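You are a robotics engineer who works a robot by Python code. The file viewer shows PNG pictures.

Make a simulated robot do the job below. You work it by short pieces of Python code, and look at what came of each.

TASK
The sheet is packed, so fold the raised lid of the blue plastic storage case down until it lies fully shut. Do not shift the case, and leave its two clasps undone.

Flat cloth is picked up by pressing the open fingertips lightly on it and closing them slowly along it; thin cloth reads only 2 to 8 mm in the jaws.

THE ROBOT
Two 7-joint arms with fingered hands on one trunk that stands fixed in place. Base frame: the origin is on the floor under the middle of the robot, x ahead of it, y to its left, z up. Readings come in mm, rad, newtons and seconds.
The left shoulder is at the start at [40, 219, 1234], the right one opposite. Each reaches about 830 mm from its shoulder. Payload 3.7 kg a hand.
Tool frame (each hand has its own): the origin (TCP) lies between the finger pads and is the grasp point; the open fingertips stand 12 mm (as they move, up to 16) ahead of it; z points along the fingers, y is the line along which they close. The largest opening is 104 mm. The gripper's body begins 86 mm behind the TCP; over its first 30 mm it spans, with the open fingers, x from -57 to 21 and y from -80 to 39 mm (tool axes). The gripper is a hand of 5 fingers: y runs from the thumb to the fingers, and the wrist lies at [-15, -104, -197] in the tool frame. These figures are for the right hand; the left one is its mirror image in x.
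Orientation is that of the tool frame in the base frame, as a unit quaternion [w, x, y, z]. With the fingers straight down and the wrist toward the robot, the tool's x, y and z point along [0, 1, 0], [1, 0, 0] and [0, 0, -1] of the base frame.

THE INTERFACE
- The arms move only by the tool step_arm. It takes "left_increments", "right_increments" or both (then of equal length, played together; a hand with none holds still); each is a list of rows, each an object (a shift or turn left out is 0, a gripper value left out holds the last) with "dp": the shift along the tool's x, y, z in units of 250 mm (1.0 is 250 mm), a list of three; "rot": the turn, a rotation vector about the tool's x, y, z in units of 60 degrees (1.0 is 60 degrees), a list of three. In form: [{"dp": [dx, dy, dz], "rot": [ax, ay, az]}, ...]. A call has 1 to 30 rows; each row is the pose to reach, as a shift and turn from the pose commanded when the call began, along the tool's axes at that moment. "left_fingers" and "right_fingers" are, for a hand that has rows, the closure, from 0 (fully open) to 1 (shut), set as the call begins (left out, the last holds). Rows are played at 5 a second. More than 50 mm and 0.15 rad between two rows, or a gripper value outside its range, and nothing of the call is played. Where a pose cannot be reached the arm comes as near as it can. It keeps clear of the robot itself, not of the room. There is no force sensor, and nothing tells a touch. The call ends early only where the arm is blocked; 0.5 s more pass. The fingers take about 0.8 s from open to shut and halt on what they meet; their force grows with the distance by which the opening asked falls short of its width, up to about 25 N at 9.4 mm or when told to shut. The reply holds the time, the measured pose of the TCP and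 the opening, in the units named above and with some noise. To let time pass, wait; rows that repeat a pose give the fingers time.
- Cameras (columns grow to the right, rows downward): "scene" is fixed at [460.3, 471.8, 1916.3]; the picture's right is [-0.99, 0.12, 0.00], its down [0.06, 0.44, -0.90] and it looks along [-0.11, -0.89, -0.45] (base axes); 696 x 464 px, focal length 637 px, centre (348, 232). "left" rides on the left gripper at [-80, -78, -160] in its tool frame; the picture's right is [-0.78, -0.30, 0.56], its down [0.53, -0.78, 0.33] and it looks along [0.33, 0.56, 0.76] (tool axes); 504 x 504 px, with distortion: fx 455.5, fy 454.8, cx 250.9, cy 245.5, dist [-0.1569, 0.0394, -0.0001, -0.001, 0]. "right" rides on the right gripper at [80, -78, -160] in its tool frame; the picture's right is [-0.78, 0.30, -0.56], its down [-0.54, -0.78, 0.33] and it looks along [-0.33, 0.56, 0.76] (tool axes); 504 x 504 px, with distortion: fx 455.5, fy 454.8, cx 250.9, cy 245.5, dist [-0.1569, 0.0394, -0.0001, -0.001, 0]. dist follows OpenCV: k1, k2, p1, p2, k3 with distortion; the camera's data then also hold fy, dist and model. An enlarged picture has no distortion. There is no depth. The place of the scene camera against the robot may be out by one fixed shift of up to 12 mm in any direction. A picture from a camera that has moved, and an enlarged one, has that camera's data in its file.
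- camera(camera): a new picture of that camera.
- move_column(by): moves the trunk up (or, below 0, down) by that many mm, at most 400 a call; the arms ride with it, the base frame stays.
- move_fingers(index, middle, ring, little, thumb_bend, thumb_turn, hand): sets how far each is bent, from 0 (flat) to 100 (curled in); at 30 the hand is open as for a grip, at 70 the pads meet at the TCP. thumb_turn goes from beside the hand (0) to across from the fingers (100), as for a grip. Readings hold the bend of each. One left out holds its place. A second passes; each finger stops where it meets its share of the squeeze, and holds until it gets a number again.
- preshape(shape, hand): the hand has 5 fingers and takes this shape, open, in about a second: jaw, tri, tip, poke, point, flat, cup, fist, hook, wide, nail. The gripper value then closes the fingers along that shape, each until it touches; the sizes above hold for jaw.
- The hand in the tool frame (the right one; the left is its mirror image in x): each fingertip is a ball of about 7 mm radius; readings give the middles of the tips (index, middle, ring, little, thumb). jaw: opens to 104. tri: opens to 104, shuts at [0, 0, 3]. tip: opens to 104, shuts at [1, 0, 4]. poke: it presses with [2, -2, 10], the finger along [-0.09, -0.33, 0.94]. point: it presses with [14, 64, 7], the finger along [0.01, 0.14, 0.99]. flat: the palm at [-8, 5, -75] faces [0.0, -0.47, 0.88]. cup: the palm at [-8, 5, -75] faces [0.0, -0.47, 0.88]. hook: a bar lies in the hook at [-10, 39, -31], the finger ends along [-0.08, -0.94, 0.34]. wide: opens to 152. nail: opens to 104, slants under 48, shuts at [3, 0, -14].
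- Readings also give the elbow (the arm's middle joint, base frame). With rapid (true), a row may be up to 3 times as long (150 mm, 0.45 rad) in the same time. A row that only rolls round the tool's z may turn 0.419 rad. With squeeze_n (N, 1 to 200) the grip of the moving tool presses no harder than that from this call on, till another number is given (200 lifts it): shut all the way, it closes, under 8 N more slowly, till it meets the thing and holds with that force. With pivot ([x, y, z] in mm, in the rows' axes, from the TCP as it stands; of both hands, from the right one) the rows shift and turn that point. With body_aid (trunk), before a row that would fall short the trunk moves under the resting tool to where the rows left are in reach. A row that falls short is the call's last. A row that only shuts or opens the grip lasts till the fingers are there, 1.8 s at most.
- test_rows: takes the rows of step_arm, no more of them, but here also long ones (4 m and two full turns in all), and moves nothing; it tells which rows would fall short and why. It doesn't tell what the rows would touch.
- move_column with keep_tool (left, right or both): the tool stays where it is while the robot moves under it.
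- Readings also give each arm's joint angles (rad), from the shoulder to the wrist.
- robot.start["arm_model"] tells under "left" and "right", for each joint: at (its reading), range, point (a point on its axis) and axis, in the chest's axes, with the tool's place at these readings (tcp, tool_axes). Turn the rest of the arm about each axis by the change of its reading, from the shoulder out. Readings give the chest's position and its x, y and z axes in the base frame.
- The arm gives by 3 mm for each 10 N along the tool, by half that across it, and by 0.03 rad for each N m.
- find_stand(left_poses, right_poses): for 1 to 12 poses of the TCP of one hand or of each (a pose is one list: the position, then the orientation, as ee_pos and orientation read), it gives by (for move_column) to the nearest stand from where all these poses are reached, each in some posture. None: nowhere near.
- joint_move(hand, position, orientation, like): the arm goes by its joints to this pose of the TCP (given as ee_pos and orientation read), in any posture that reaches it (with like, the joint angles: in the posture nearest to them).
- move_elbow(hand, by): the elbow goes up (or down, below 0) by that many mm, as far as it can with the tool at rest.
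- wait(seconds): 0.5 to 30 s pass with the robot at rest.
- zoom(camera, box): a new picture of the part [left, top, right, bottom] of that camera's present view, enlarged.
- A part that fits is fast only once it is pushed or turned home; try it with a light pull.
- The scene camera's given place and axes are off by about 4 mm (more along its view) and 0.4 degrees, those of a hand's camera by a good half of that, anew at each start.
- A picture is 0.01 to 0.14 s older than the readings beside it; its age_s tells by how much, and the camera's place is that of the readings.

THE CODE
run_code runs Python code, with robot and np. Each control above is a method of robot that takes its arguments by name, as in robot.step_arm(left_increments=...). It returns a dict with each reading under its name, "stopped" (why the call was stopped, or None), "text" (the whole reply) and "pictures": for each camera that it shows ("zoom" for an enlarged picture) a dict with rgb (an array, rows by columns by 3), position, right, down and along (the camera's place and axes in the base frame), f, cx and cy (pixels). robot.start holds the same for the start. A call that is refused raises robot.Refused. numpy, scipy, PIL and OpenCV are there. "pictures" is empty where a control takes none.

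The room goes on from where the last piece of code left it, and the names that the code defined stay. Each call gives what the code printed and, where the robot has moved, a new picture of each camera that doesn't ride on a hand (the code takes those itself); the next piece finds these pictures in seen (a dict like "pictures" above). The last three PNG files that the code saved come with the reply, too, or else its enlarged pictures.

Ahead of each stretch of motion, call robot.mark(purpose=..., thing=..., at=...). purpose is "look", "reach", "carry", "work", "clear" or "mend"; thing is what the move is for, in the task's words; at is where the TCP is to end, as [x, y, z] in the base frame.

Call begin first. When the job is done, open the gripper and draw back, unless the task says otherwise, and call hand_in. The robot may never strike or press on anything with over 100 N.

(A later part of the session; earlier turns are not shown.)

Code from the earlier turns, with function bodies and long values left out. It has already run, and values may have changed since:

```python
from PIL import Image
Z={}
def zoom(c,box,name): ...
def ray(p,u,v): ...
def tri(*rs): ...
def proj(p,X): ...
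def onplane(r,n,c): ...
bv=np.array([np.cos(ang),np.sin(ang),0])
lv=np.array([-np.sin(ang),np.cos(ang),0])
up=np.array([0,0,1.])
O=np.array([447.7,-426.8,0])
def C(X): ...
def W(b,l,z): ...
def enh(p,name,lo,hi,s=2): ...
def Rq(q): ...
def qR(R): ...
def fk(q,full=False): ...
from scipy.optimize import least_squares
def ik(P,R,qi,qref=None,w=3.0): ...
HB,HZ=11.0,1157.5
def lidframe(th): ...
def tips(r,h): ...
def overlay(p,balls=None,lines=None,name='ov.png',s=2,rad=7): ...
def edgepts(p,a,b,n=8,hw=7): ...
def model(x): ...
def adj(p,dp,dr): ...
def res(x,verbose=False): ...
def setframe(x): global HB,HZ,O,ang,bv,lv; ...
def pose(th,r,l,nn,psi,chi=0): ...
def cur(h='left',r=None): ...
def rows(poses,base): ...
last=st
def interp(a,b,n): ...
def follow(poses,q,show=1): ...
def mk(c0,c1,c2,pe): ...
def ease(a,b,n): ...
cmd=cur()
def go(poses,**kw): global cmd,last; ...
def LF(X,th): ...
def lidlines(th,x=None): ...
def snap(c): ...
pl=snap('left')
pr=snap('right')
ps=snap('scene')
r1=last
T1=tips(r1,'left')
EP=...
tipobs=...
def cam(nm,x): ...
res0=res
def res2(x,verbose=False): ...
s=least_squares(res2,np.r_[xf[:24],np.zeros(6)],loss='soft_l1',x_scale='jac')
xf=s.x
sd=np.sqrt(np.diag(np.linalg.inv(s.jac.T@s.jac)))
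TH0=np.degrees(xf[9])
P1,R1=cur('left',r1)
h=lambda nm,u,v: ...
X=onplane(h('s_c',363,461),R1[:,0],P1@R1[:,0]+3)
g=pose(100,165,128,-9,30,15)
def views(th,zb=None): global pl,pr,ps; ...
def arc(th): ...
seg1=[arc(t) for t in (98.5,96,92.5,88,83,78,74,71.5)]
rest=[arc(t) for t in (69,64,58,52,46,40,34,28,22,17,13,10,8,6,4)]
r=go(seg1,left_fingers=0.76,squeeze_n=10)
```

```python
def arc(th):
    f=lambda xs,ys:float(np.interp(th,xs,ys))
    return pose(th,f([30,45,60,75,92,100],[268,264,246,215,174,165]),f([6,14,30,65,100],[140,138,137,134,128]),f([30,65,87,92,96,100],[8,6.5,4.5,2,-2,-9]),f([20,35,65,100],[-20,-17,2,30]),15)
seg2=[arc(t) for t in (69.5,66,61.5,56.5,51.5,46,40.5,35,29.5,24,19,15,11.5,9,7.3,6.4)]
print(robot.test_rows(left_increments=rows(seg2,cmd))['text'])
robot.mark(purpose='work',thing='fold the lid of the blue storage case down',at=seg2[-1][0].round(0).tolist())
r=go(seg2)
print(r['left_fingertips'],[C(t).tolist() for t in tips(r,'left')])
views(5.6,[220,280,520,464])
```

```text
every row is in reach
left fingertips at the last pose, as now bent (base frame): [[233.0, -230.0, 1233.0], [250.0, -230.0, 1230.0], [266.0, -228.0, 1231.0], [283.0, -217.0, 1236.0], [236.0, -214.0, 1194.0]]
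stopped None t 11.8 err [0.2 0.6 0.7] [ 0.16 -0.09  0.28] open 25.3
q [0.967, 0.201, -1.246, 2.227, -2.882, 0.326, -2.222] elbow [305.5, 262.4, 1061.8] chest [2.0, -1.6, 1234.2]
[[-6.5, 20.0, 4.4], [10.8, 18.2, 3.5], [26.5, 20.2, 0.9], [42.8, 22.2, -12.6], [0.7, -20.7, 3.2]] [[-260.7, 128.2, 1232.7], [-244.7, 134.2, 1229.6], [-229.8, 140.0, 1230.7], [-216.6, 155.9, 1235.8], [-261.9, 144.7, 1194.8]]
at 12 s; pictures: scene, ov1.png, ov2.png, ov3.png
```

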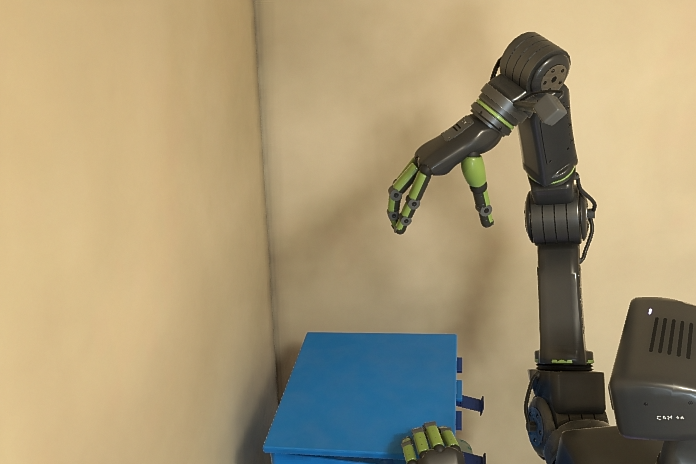

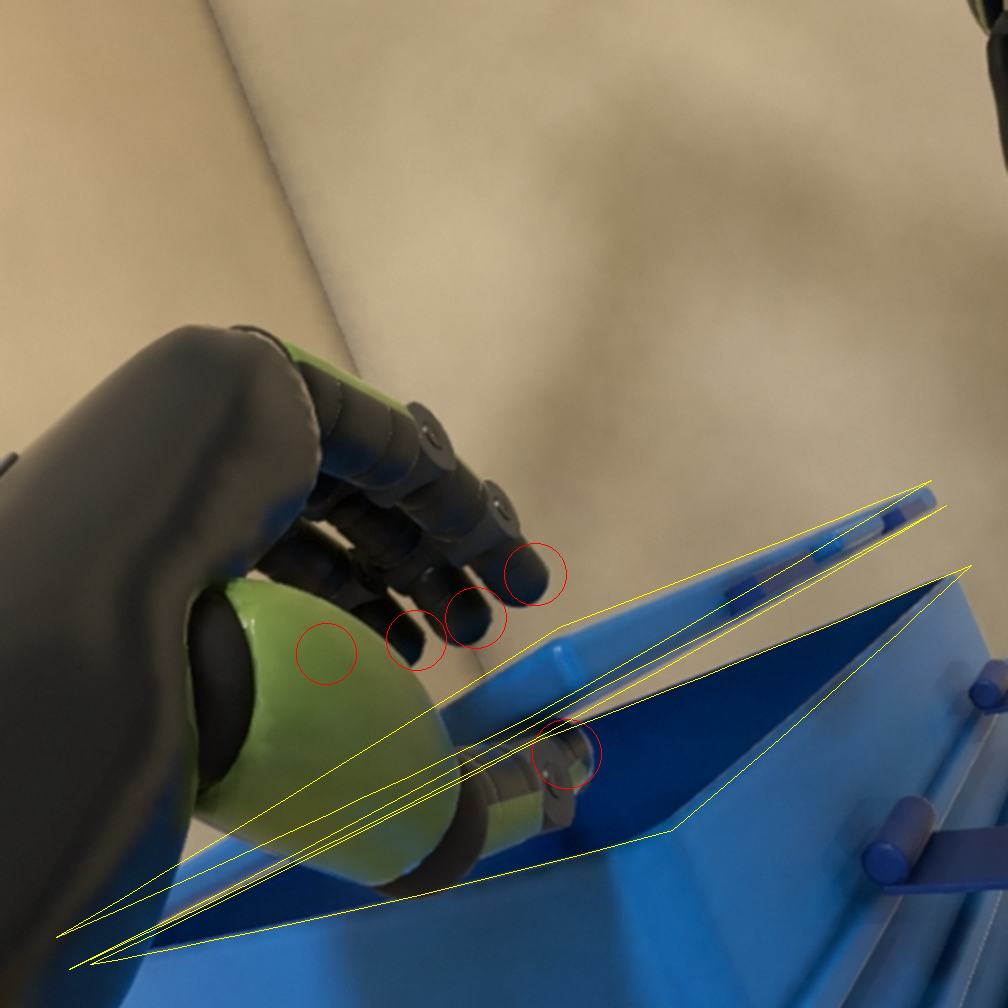

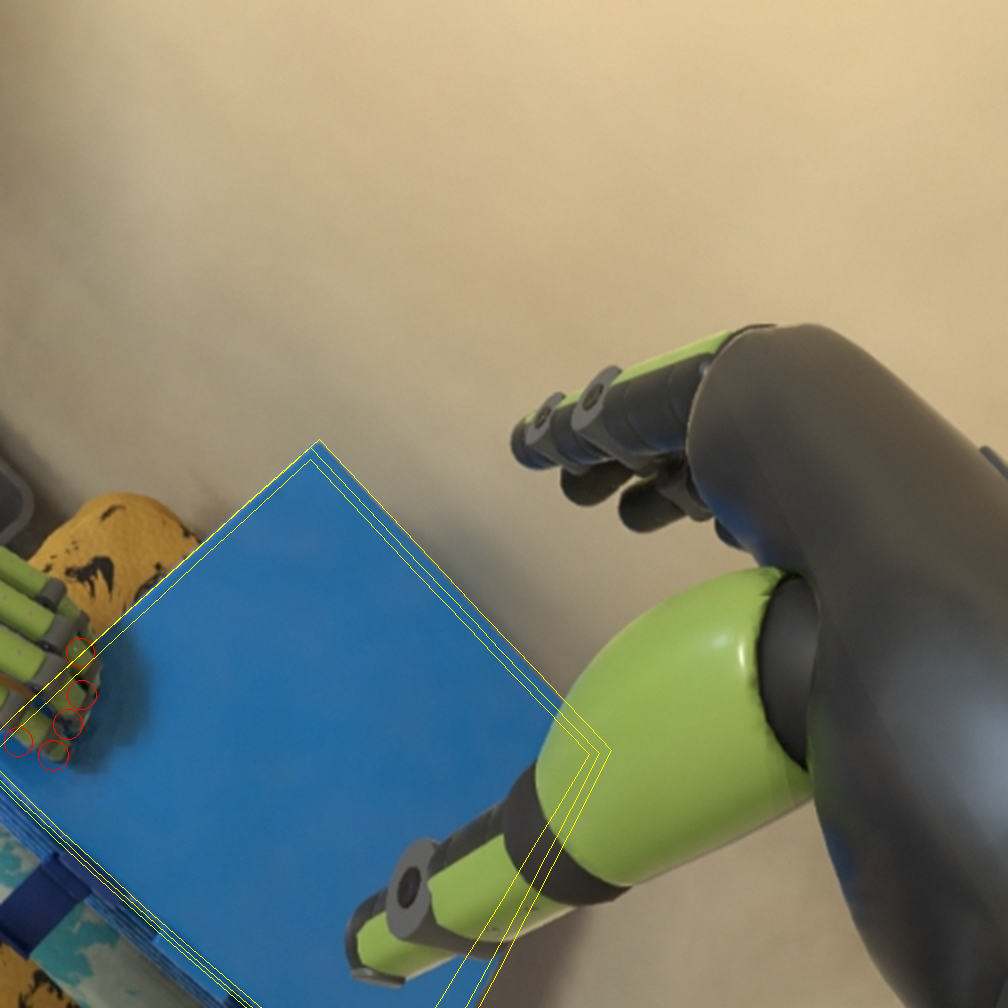

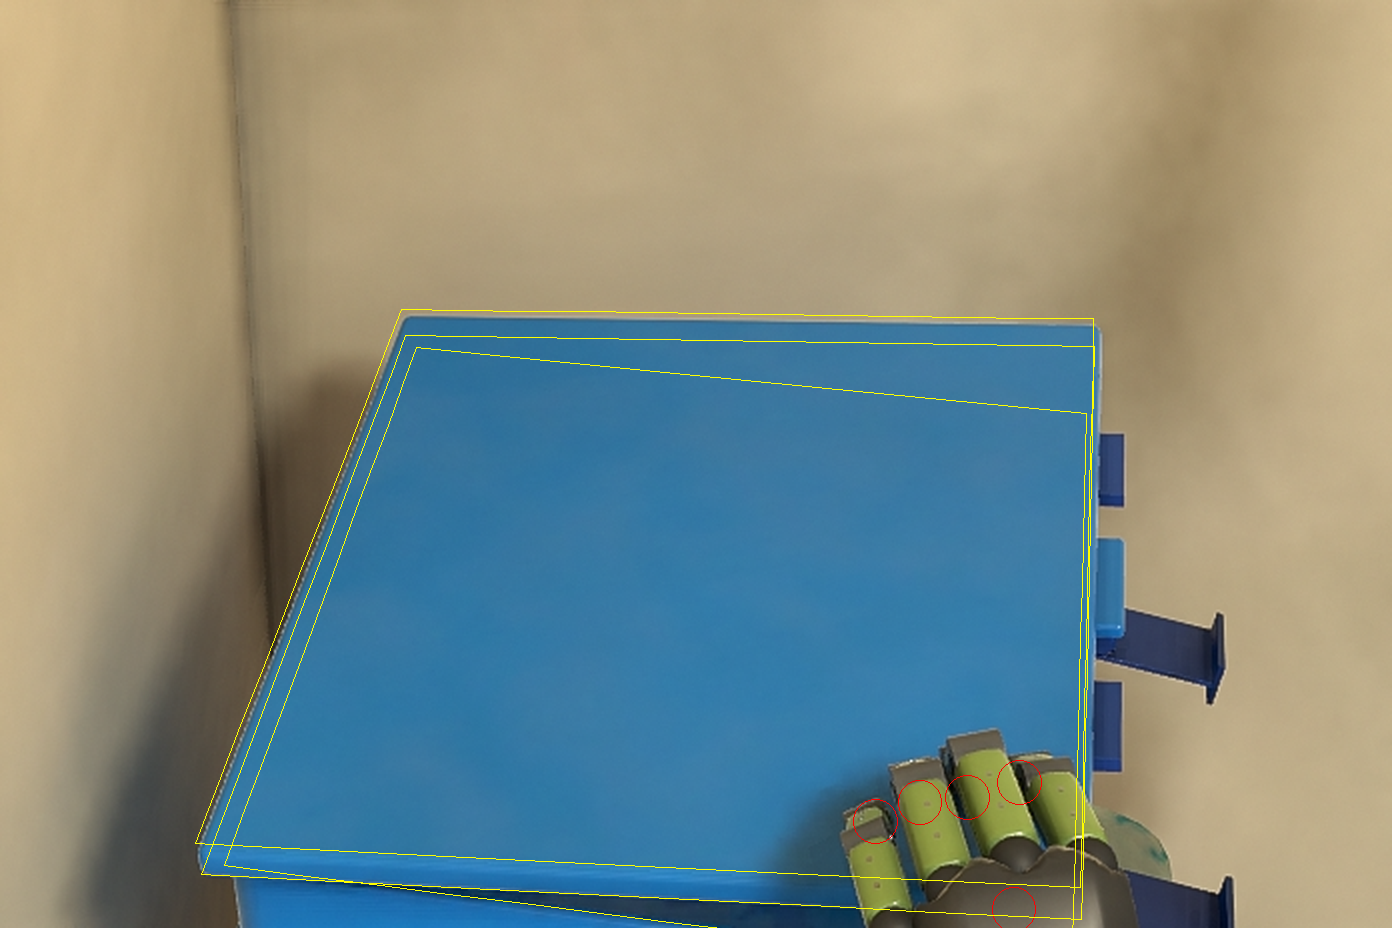

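```python
tc=C(tips(last,'left')[4]);zr=xf[3];base=cmd
wp=[(147,16.5),(151,13.5),(155,11),(158.5,7.5),(161,3),(163,-2),(166,-5.5),(171,-7)]
seg3=[(base[0]+(l-tc[1])*lv+(zr+z-tc[2])*up,base[1]) for l,z in wp]
print(robot.test_rows(left_increments=rows(seg3,cmd))['text'])
tr=robot.test_rows(left_increments=rows(seg3,cmd))
if 'every row' in tr['text']:
    robot.mark(purpose='work',thing='let the lid of the blue storage case settle shut',at=seg3[-1][0].round(0).tolist())
    r=go(seg3)
    print([C(t).tolist() for t in tips(r,'left')])
    pl=snap('left');Image.fromarray(pl['rgb']).resize((1008,1008),Image.LANCZOS).save('ov1.png')
    pr=snap('right');overlay(adj(pr,xf[18:21],xf[21:24]),None,lidlines(0),'ov2.png')
    q=robot.zoom(camera='scene',box=[220,280,520,464])['pictures']['zoom'];overlay(adj(q,xf[12:15],xf[15:18]),None,lidlines(0),'ov3.png')
```

```text
every row is in reach
left fingertips at the last pose, as now bent (base frame): [[241.0, -205.0, 1207.0], [258.0, -205.0, 1204.0], [274.0, -203.0, 1204.0], [291.0, -192.0, 1209.0], [243.0, -189.0, 1169.0]]
stopped None t 13.8 err [1.5 0.7 0.7] [ 0.15 -0.15  0.19] open 24.9
q [0.869, 0.295, -1.216, 2.25, -2.672, 0.25, -2.484] elbow [279.8, 294.4, 1041.3] chest [0.9, -1.3, 1233.0]
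[[-259.5, 154.9, 1206.4], [-243.5, 160.9, 1203.3], [-228.6, 166.7, 1204.4], [-215.3, 182.5, 1209.6], [-261.7, 170.1, 1169.8]]
at 14 s; pictures: scene, ov1.png, ov2.png, ov3.png
```

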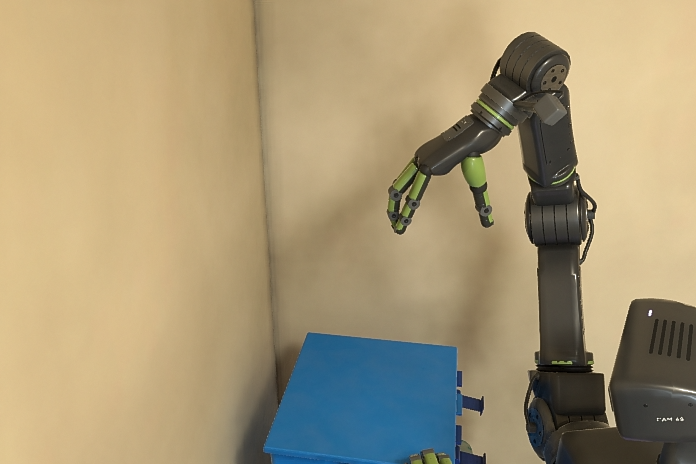

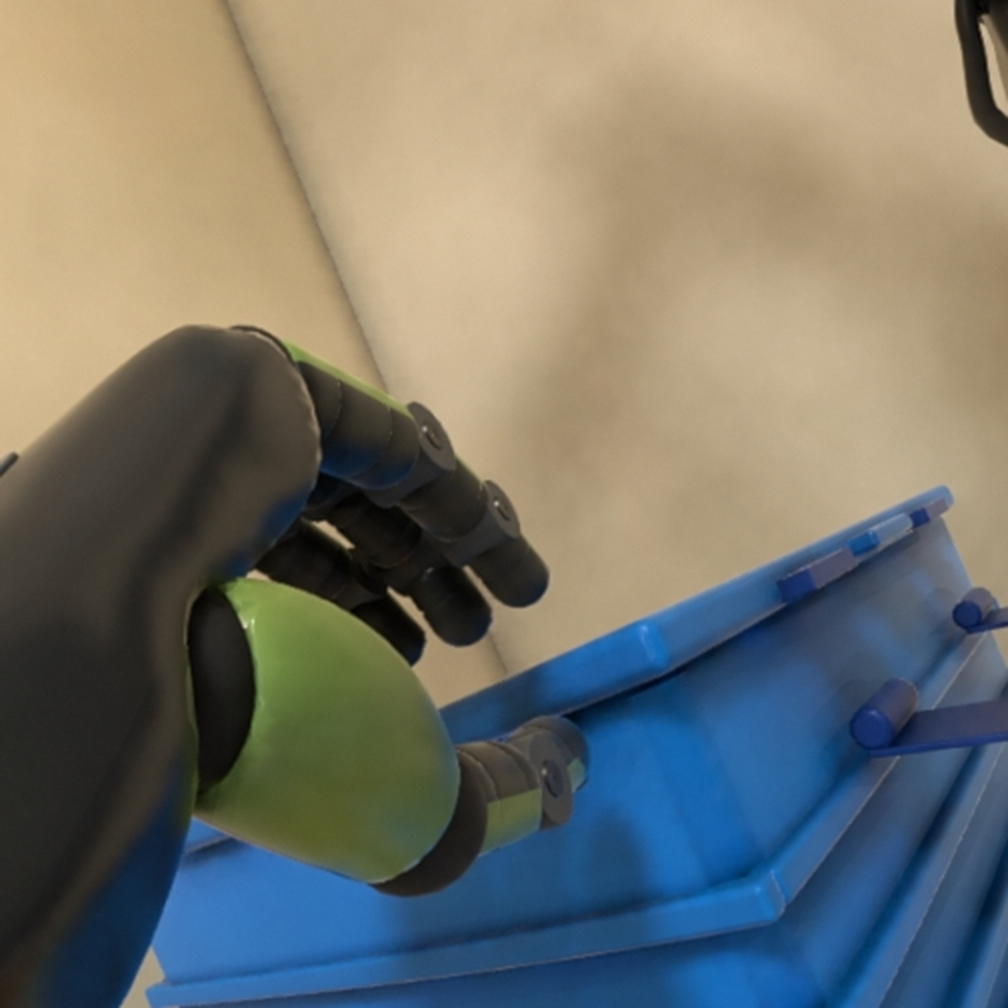

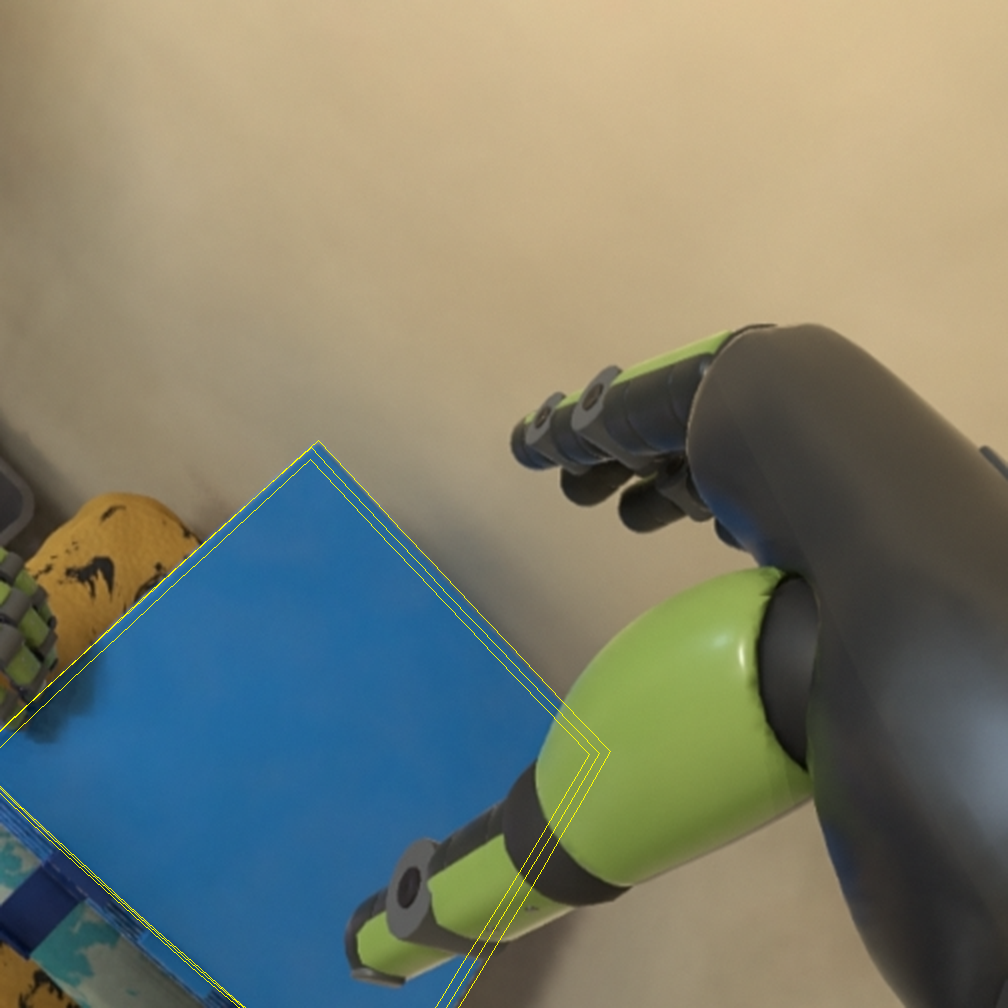

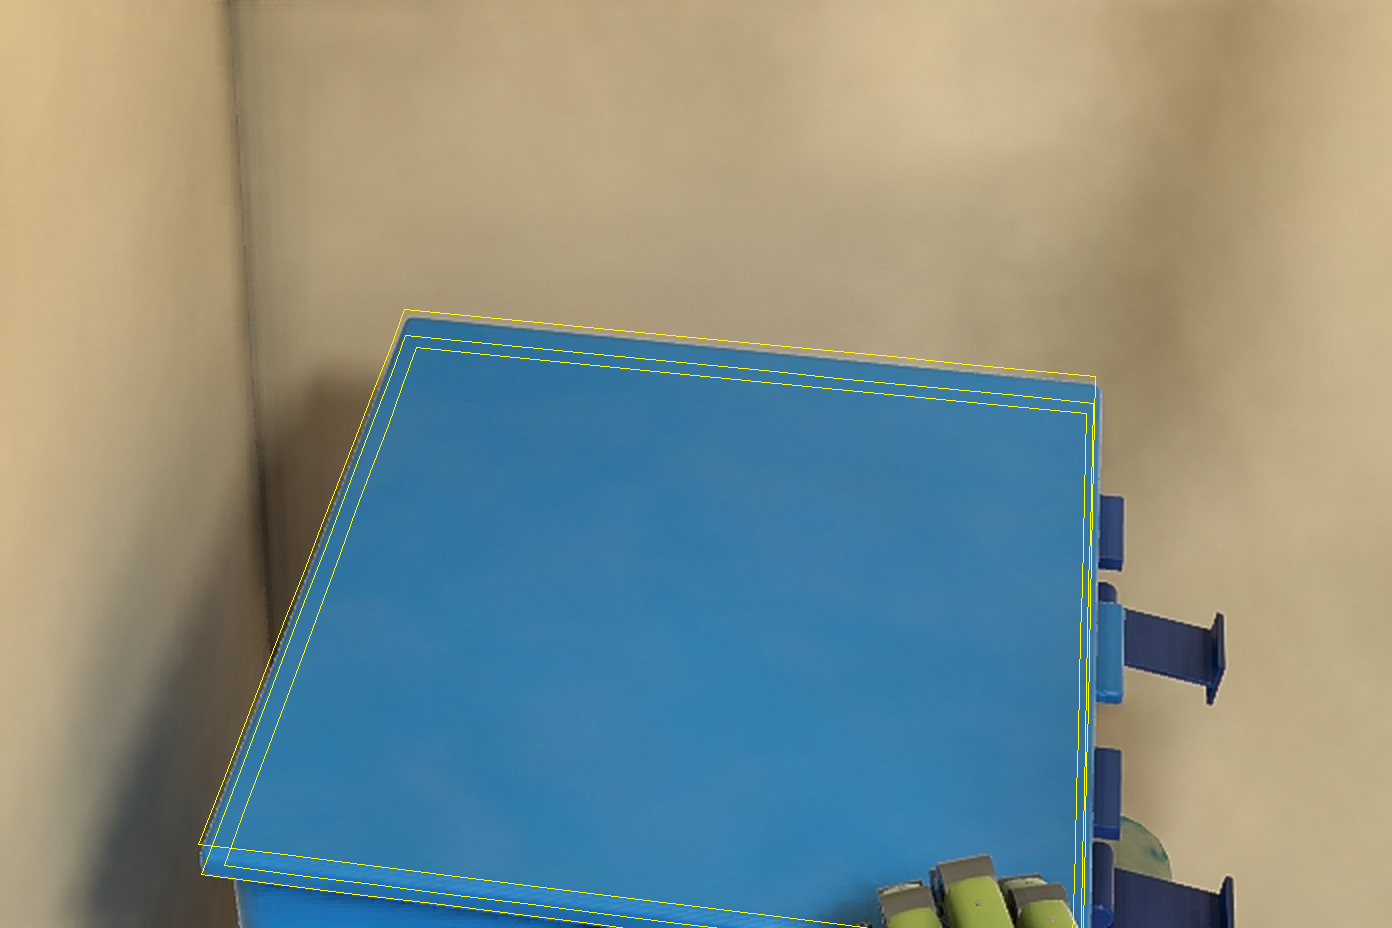

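```python
zoom('left',[260,230,504,440],'l_seam')
base=cmd
def clearpath(dl,dz,db):
    out=[]
    for fl,fz in [(.12,0),(.33,.06),(.58,.24),(.8,.52),(.93,.8),(1,1)]:
        out.append((base[0]+fl*dl*lv+fz*(dz*up+db*bv),base[1]))
    return out
for c_ in [(50,70,20),(45,90,0),(45,80,40)]:
    cp=clearpath(*c_);print(c_,robot.test_rows(left_increments=rows(cp,cmd))['text'].split('\n')[0])
    follow(cp,np.array(last['left_joint angles']),show=3)
```

```text
l_seam (504, 504, 3) {'position': array([ 167. ,  -15.3, 1185. ]), 'right': array([-0.8313, -0.3903, -0.3957]), 'down': array([ 0.4416, -0.0315, -0.8967]), 'along': array([ 0.3375, -0.9202,  0.1986]), 'f': 862.9, 'cx': -17.3, 'cy': 67.0, 'age_s': 0.021}
(50, 70, 20) every row is in reach
0 [ 246. -189. 1188.] 0.0 [ 0.85  0.31 -1.2   2.25 -2.58  0.24 -2.57] [ 276.  298. 1037.]
3 [ 265. -159. 1225.] 0.0 [ 0.99  0.41 -1.15  2.28 -2.43  0.21 -2.54] [ 293.  329. 1077.]
5 [ 277. -152. 1258.] 0.0 [ 1.11  0.43 -1.12  2.26 -2.36  0.21 -2.48] [ 308.  336. 1110.]
(45, 90, 0) every row is in reach
0 [ 245. -189. 1188.] 0.0 [ 0.85  0.31 -1.2   2.25 -2.58  0.24 -2.57] [ 276.  297. 1037.]
3 [ 254. -160. 1235.] 0.0 [ 0.97  0.38 -1.1   2.32 -2.44  0.29 -2.53] [ 293.  319. 1070.]
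5 [ 257. -151. 1278.] 0.0 [ 1.08  0.37 -1.03  2.33 -2.36  0.35 -2.46] [ 310.  318. 1100.]
(45, 80, 40) every row is in reach
0 [ 245. -189. 1188.] 0.0 [ 0.85  0.31 -1.2   2.25 -2.58  0.24 -2.57] [ 276.  297. 1037.]
3 [ 274. -166. 1230.] 0.0 [ 1.03  0.39 -1.16  2.24 -2.41  0.2  -2.53] [ 300.  324. 1085.]
5 [ 295. -163. 1268.] 0.0 [ 1.19  0.41 -1.15  2.18 -2.33  0.16 -2.46] [ 319.  330. 1130.]
at 14 s; pictures: scene, l_seam.png
```

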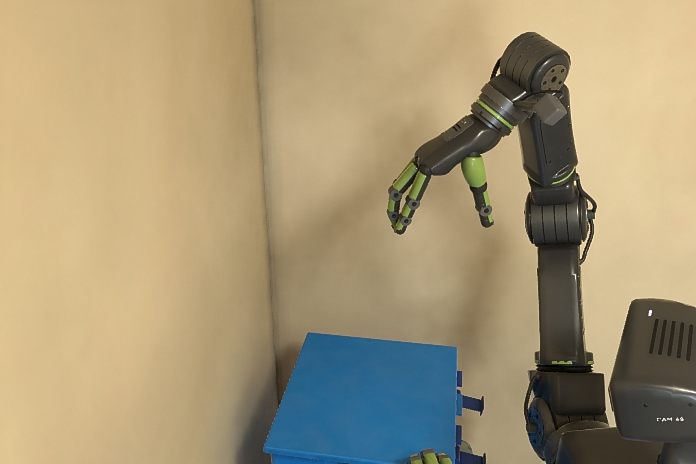

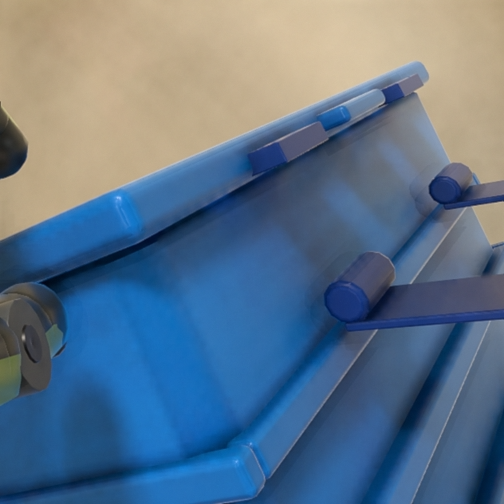

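```python
q=zoom('scene',[290,310,470,430],'s_end')
pts=edgepts(q,proj(cam('s_end',xf),W(-10,-153,1187))[0],proj(cam('s_end',xf),W(-270,-153,1187))[0],n=12,hw=8)
X=np.array([C(onplane(ray(cam('s_end',xf),u,v),lv,O@lv-153)) for u,v in pts])
print('lid angle deg',np.degrees(np.arctan(-np.polyfit(X[:,0],X[:,2],1)[0])).round(2),X[[0,-1]])
def clearpath(ls,zs): return [(base[0]+l*lv+z*up,base[1]) for l,z in zip(ls,zs)]
cp=clearpath([3,5,5,4,2,0,0],[4,18,44,76,106,126,135])
print(robot.test_rows(left_increments=rows(cp,cmd))['text'].split('\n')[0])
follow(cp,np.array(last['left_joint angles']))
```

```text
s_end (464, 696, 3) {'position': array([ 460.3,  471.8, 1916.3]), 'right': array([-0.9923,  0.1237,  0.    ]), 'down': array([ 0.0552,  0.4426, -0.895 ]), 'along': array([-0.1107, -0.8881, -0.446 ]), 'f': 2464.7, 'cx': 224.3, 'cy': -301.6, 'age_s': 0.109}
lid angle deg -0.09 [[ -10.1 -153.  1188.1]
 [-270.  -153.  1187.6]]
every row is in reach
0 [ 245. -191. 1192.] 0.0 [ 0.86  0.29 -1.2   2.25 -2.58  0.25 -2.57] [ 278.  293. 1037.]
1 [ 245. -189. 1206.] 0.0 [ 0.87  0.28 -1.16  2.26 -2.54  0.29 -2.58] [ 282.  290. 1041.]
2 [ 245. -189. 1232.] 0.0 [ 0.92  0.25 -1.11  2.27 -2.5   0.36 -2.55] [ 293.  280. 1052.]
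3 [ 245. -190. 1264.] 0.0 [ 0.98  0.2  -1.05  2.28 -2.47  0.44 -2.51] [ 307.  266. 1068.]
4 [ 244. -192. 1294.] 0.0 [ 1.05  0.16 -0.99  2.27 -2.43  0.51 -2.47] [ 319.  252. 1087.]
5 [ 244. -194. 1314.] 0.0 [ 1.1   0.13 -0.96  2.25 -2.41  0.55 -2.45] [ 327.  243. 1100.]
6 [ 244. -194. 1323.] 0.0 [ 1.12  0.11 -0.94  2.25 -2.39  0.57 -2.45] [ 330.  239. 1106.]
at 14 s; pictures: scene, s_end.png
```

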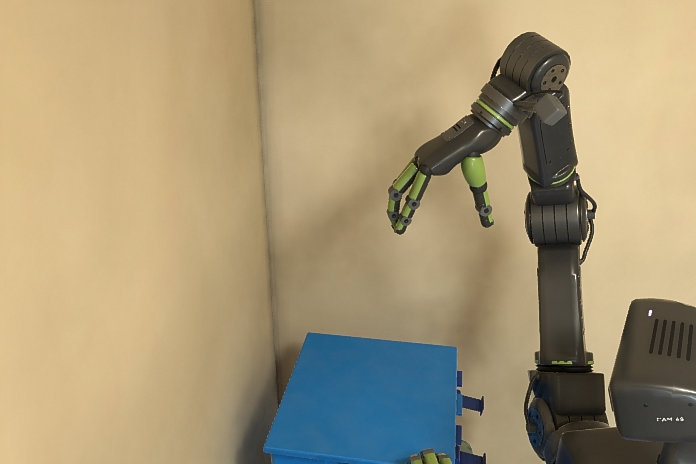

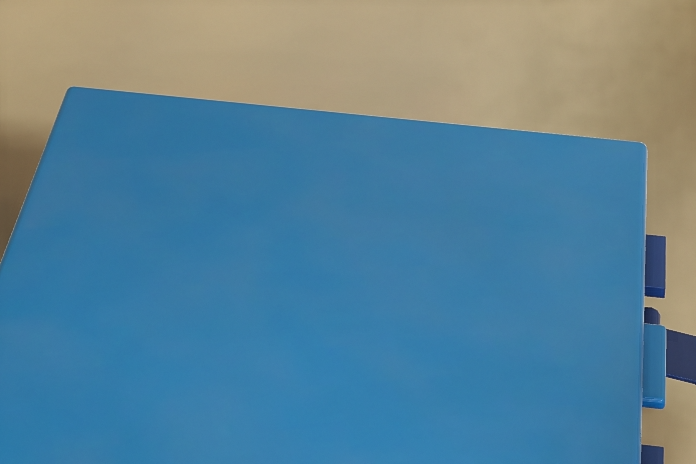

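```python
cp=clearpath([5,8,9,9,9,9,9],[3,17,44,78,112,137,148])
robot.mark(purpose='clear',thing='lid of the blue storage case',at=cp[-1][0].round(0).tolist())
r=go(cp,left_fingers=0.0)
print([C(t).tolist() for t in tips(r,'left')])
pl=snap('left');Image.fromarray(pl['rgb']).resize((1008,1008),Image.LANCZOS).save('ov1.png')
pr=snap('right');overlay(adj(pr,xf[18:21],xf[21:24]),None,lidlines(0),'ov2.png')
q=robot.zoom(camera='scene',box=[380,324,520,464])['pictures']['zoom']
Image.fromarray(np.hstack([Z['s_front']['rgb'][:,200:560],q['rgb'][:,200:560]])).save('ov3.png')
```

```text
stopped None t 15.6 err [2.6 0.2 3. ] [ 0.32 -0.09  0.27] open 95.7
q [1.25, 0.199, -0.969, 2.251, -2.423, 0.51, -2.283] elbow [344.0, 264.8, 1142.8] chest [1.1, -1.7, 1233.0]
[[-250.7, 152.7, 1391.7], [-233.2, 155.4, 1390.6], [-217.9, 162.8, 1391.2], [-208.4, 186.0, 1394.2], [-268.1, 194.9, 1284.8]]
at 18 s; pictures: scene, ov1.png, ov2.png, ov3.png
```

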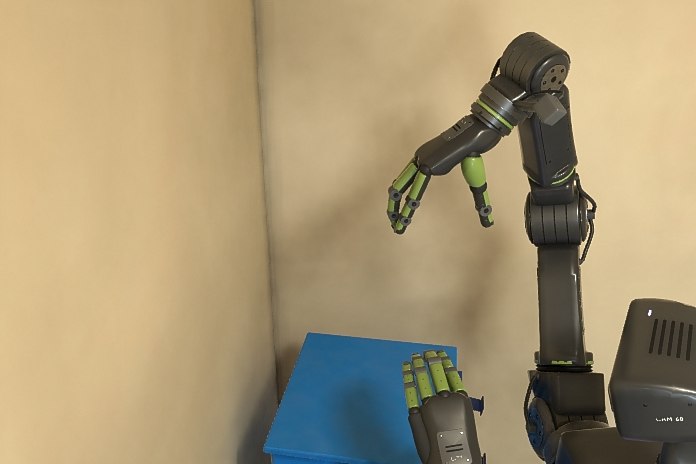

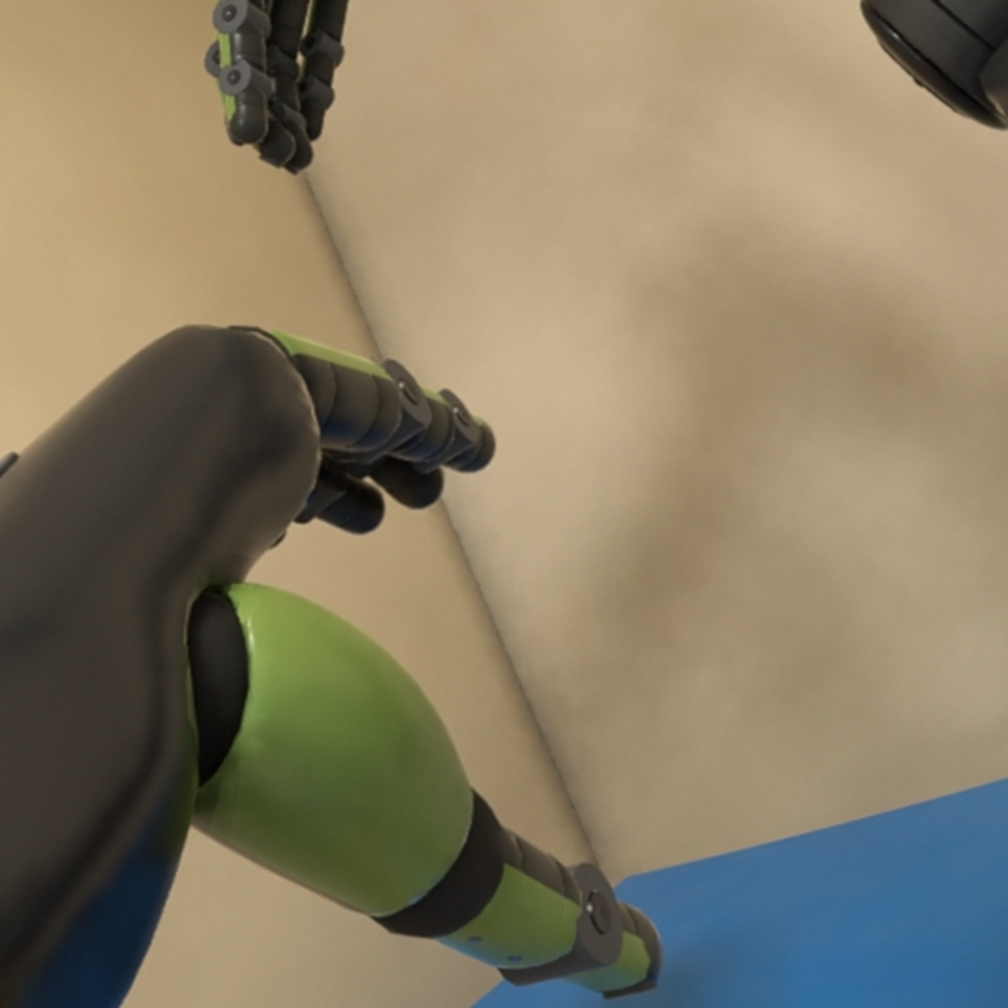

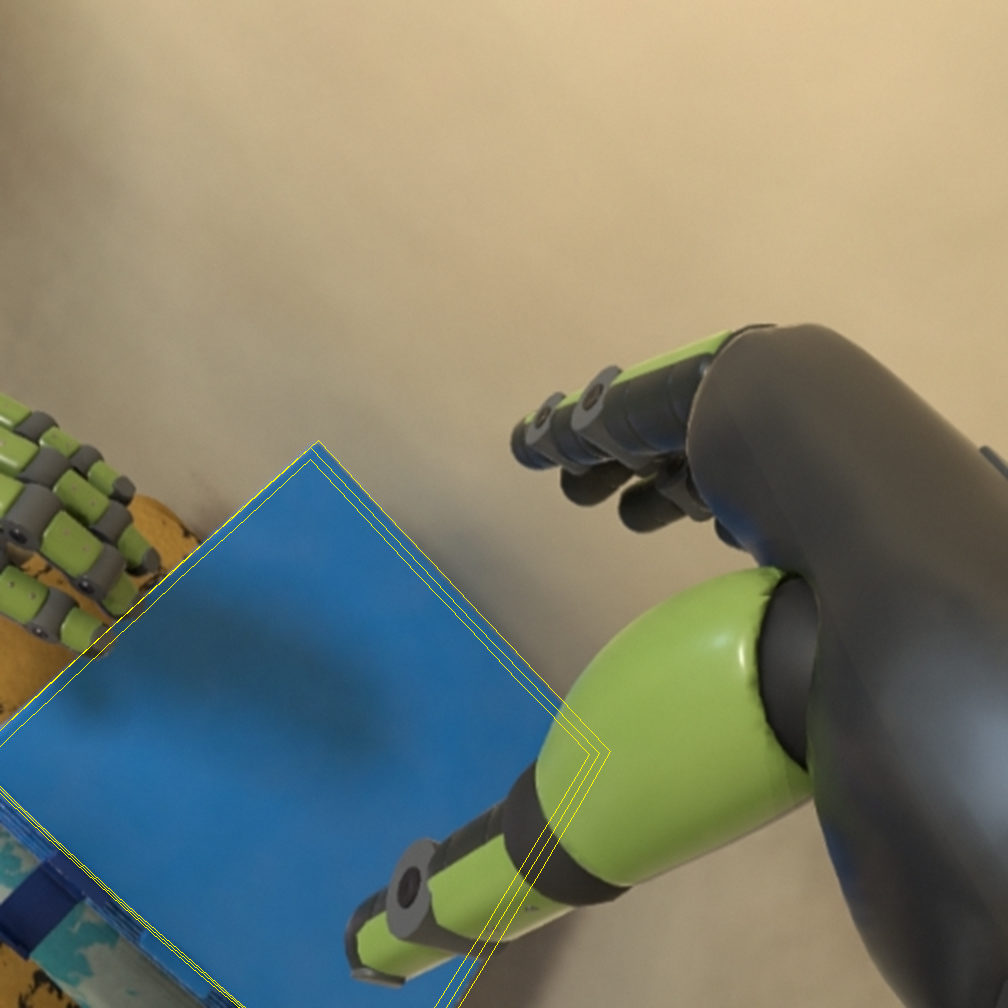

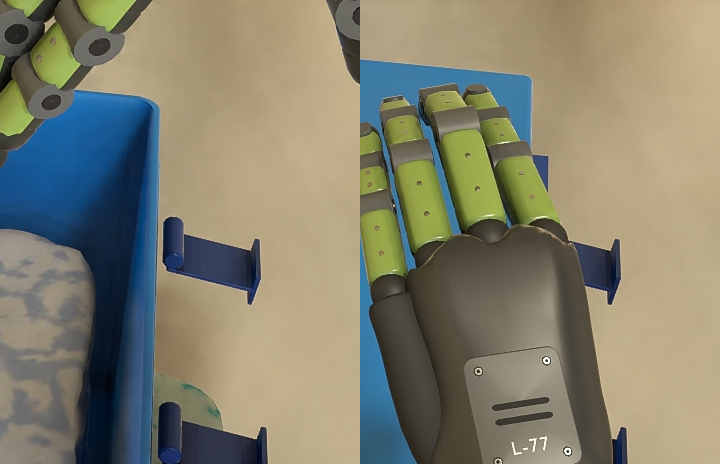

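Request:
hand_in()

```text
Handed in.
```

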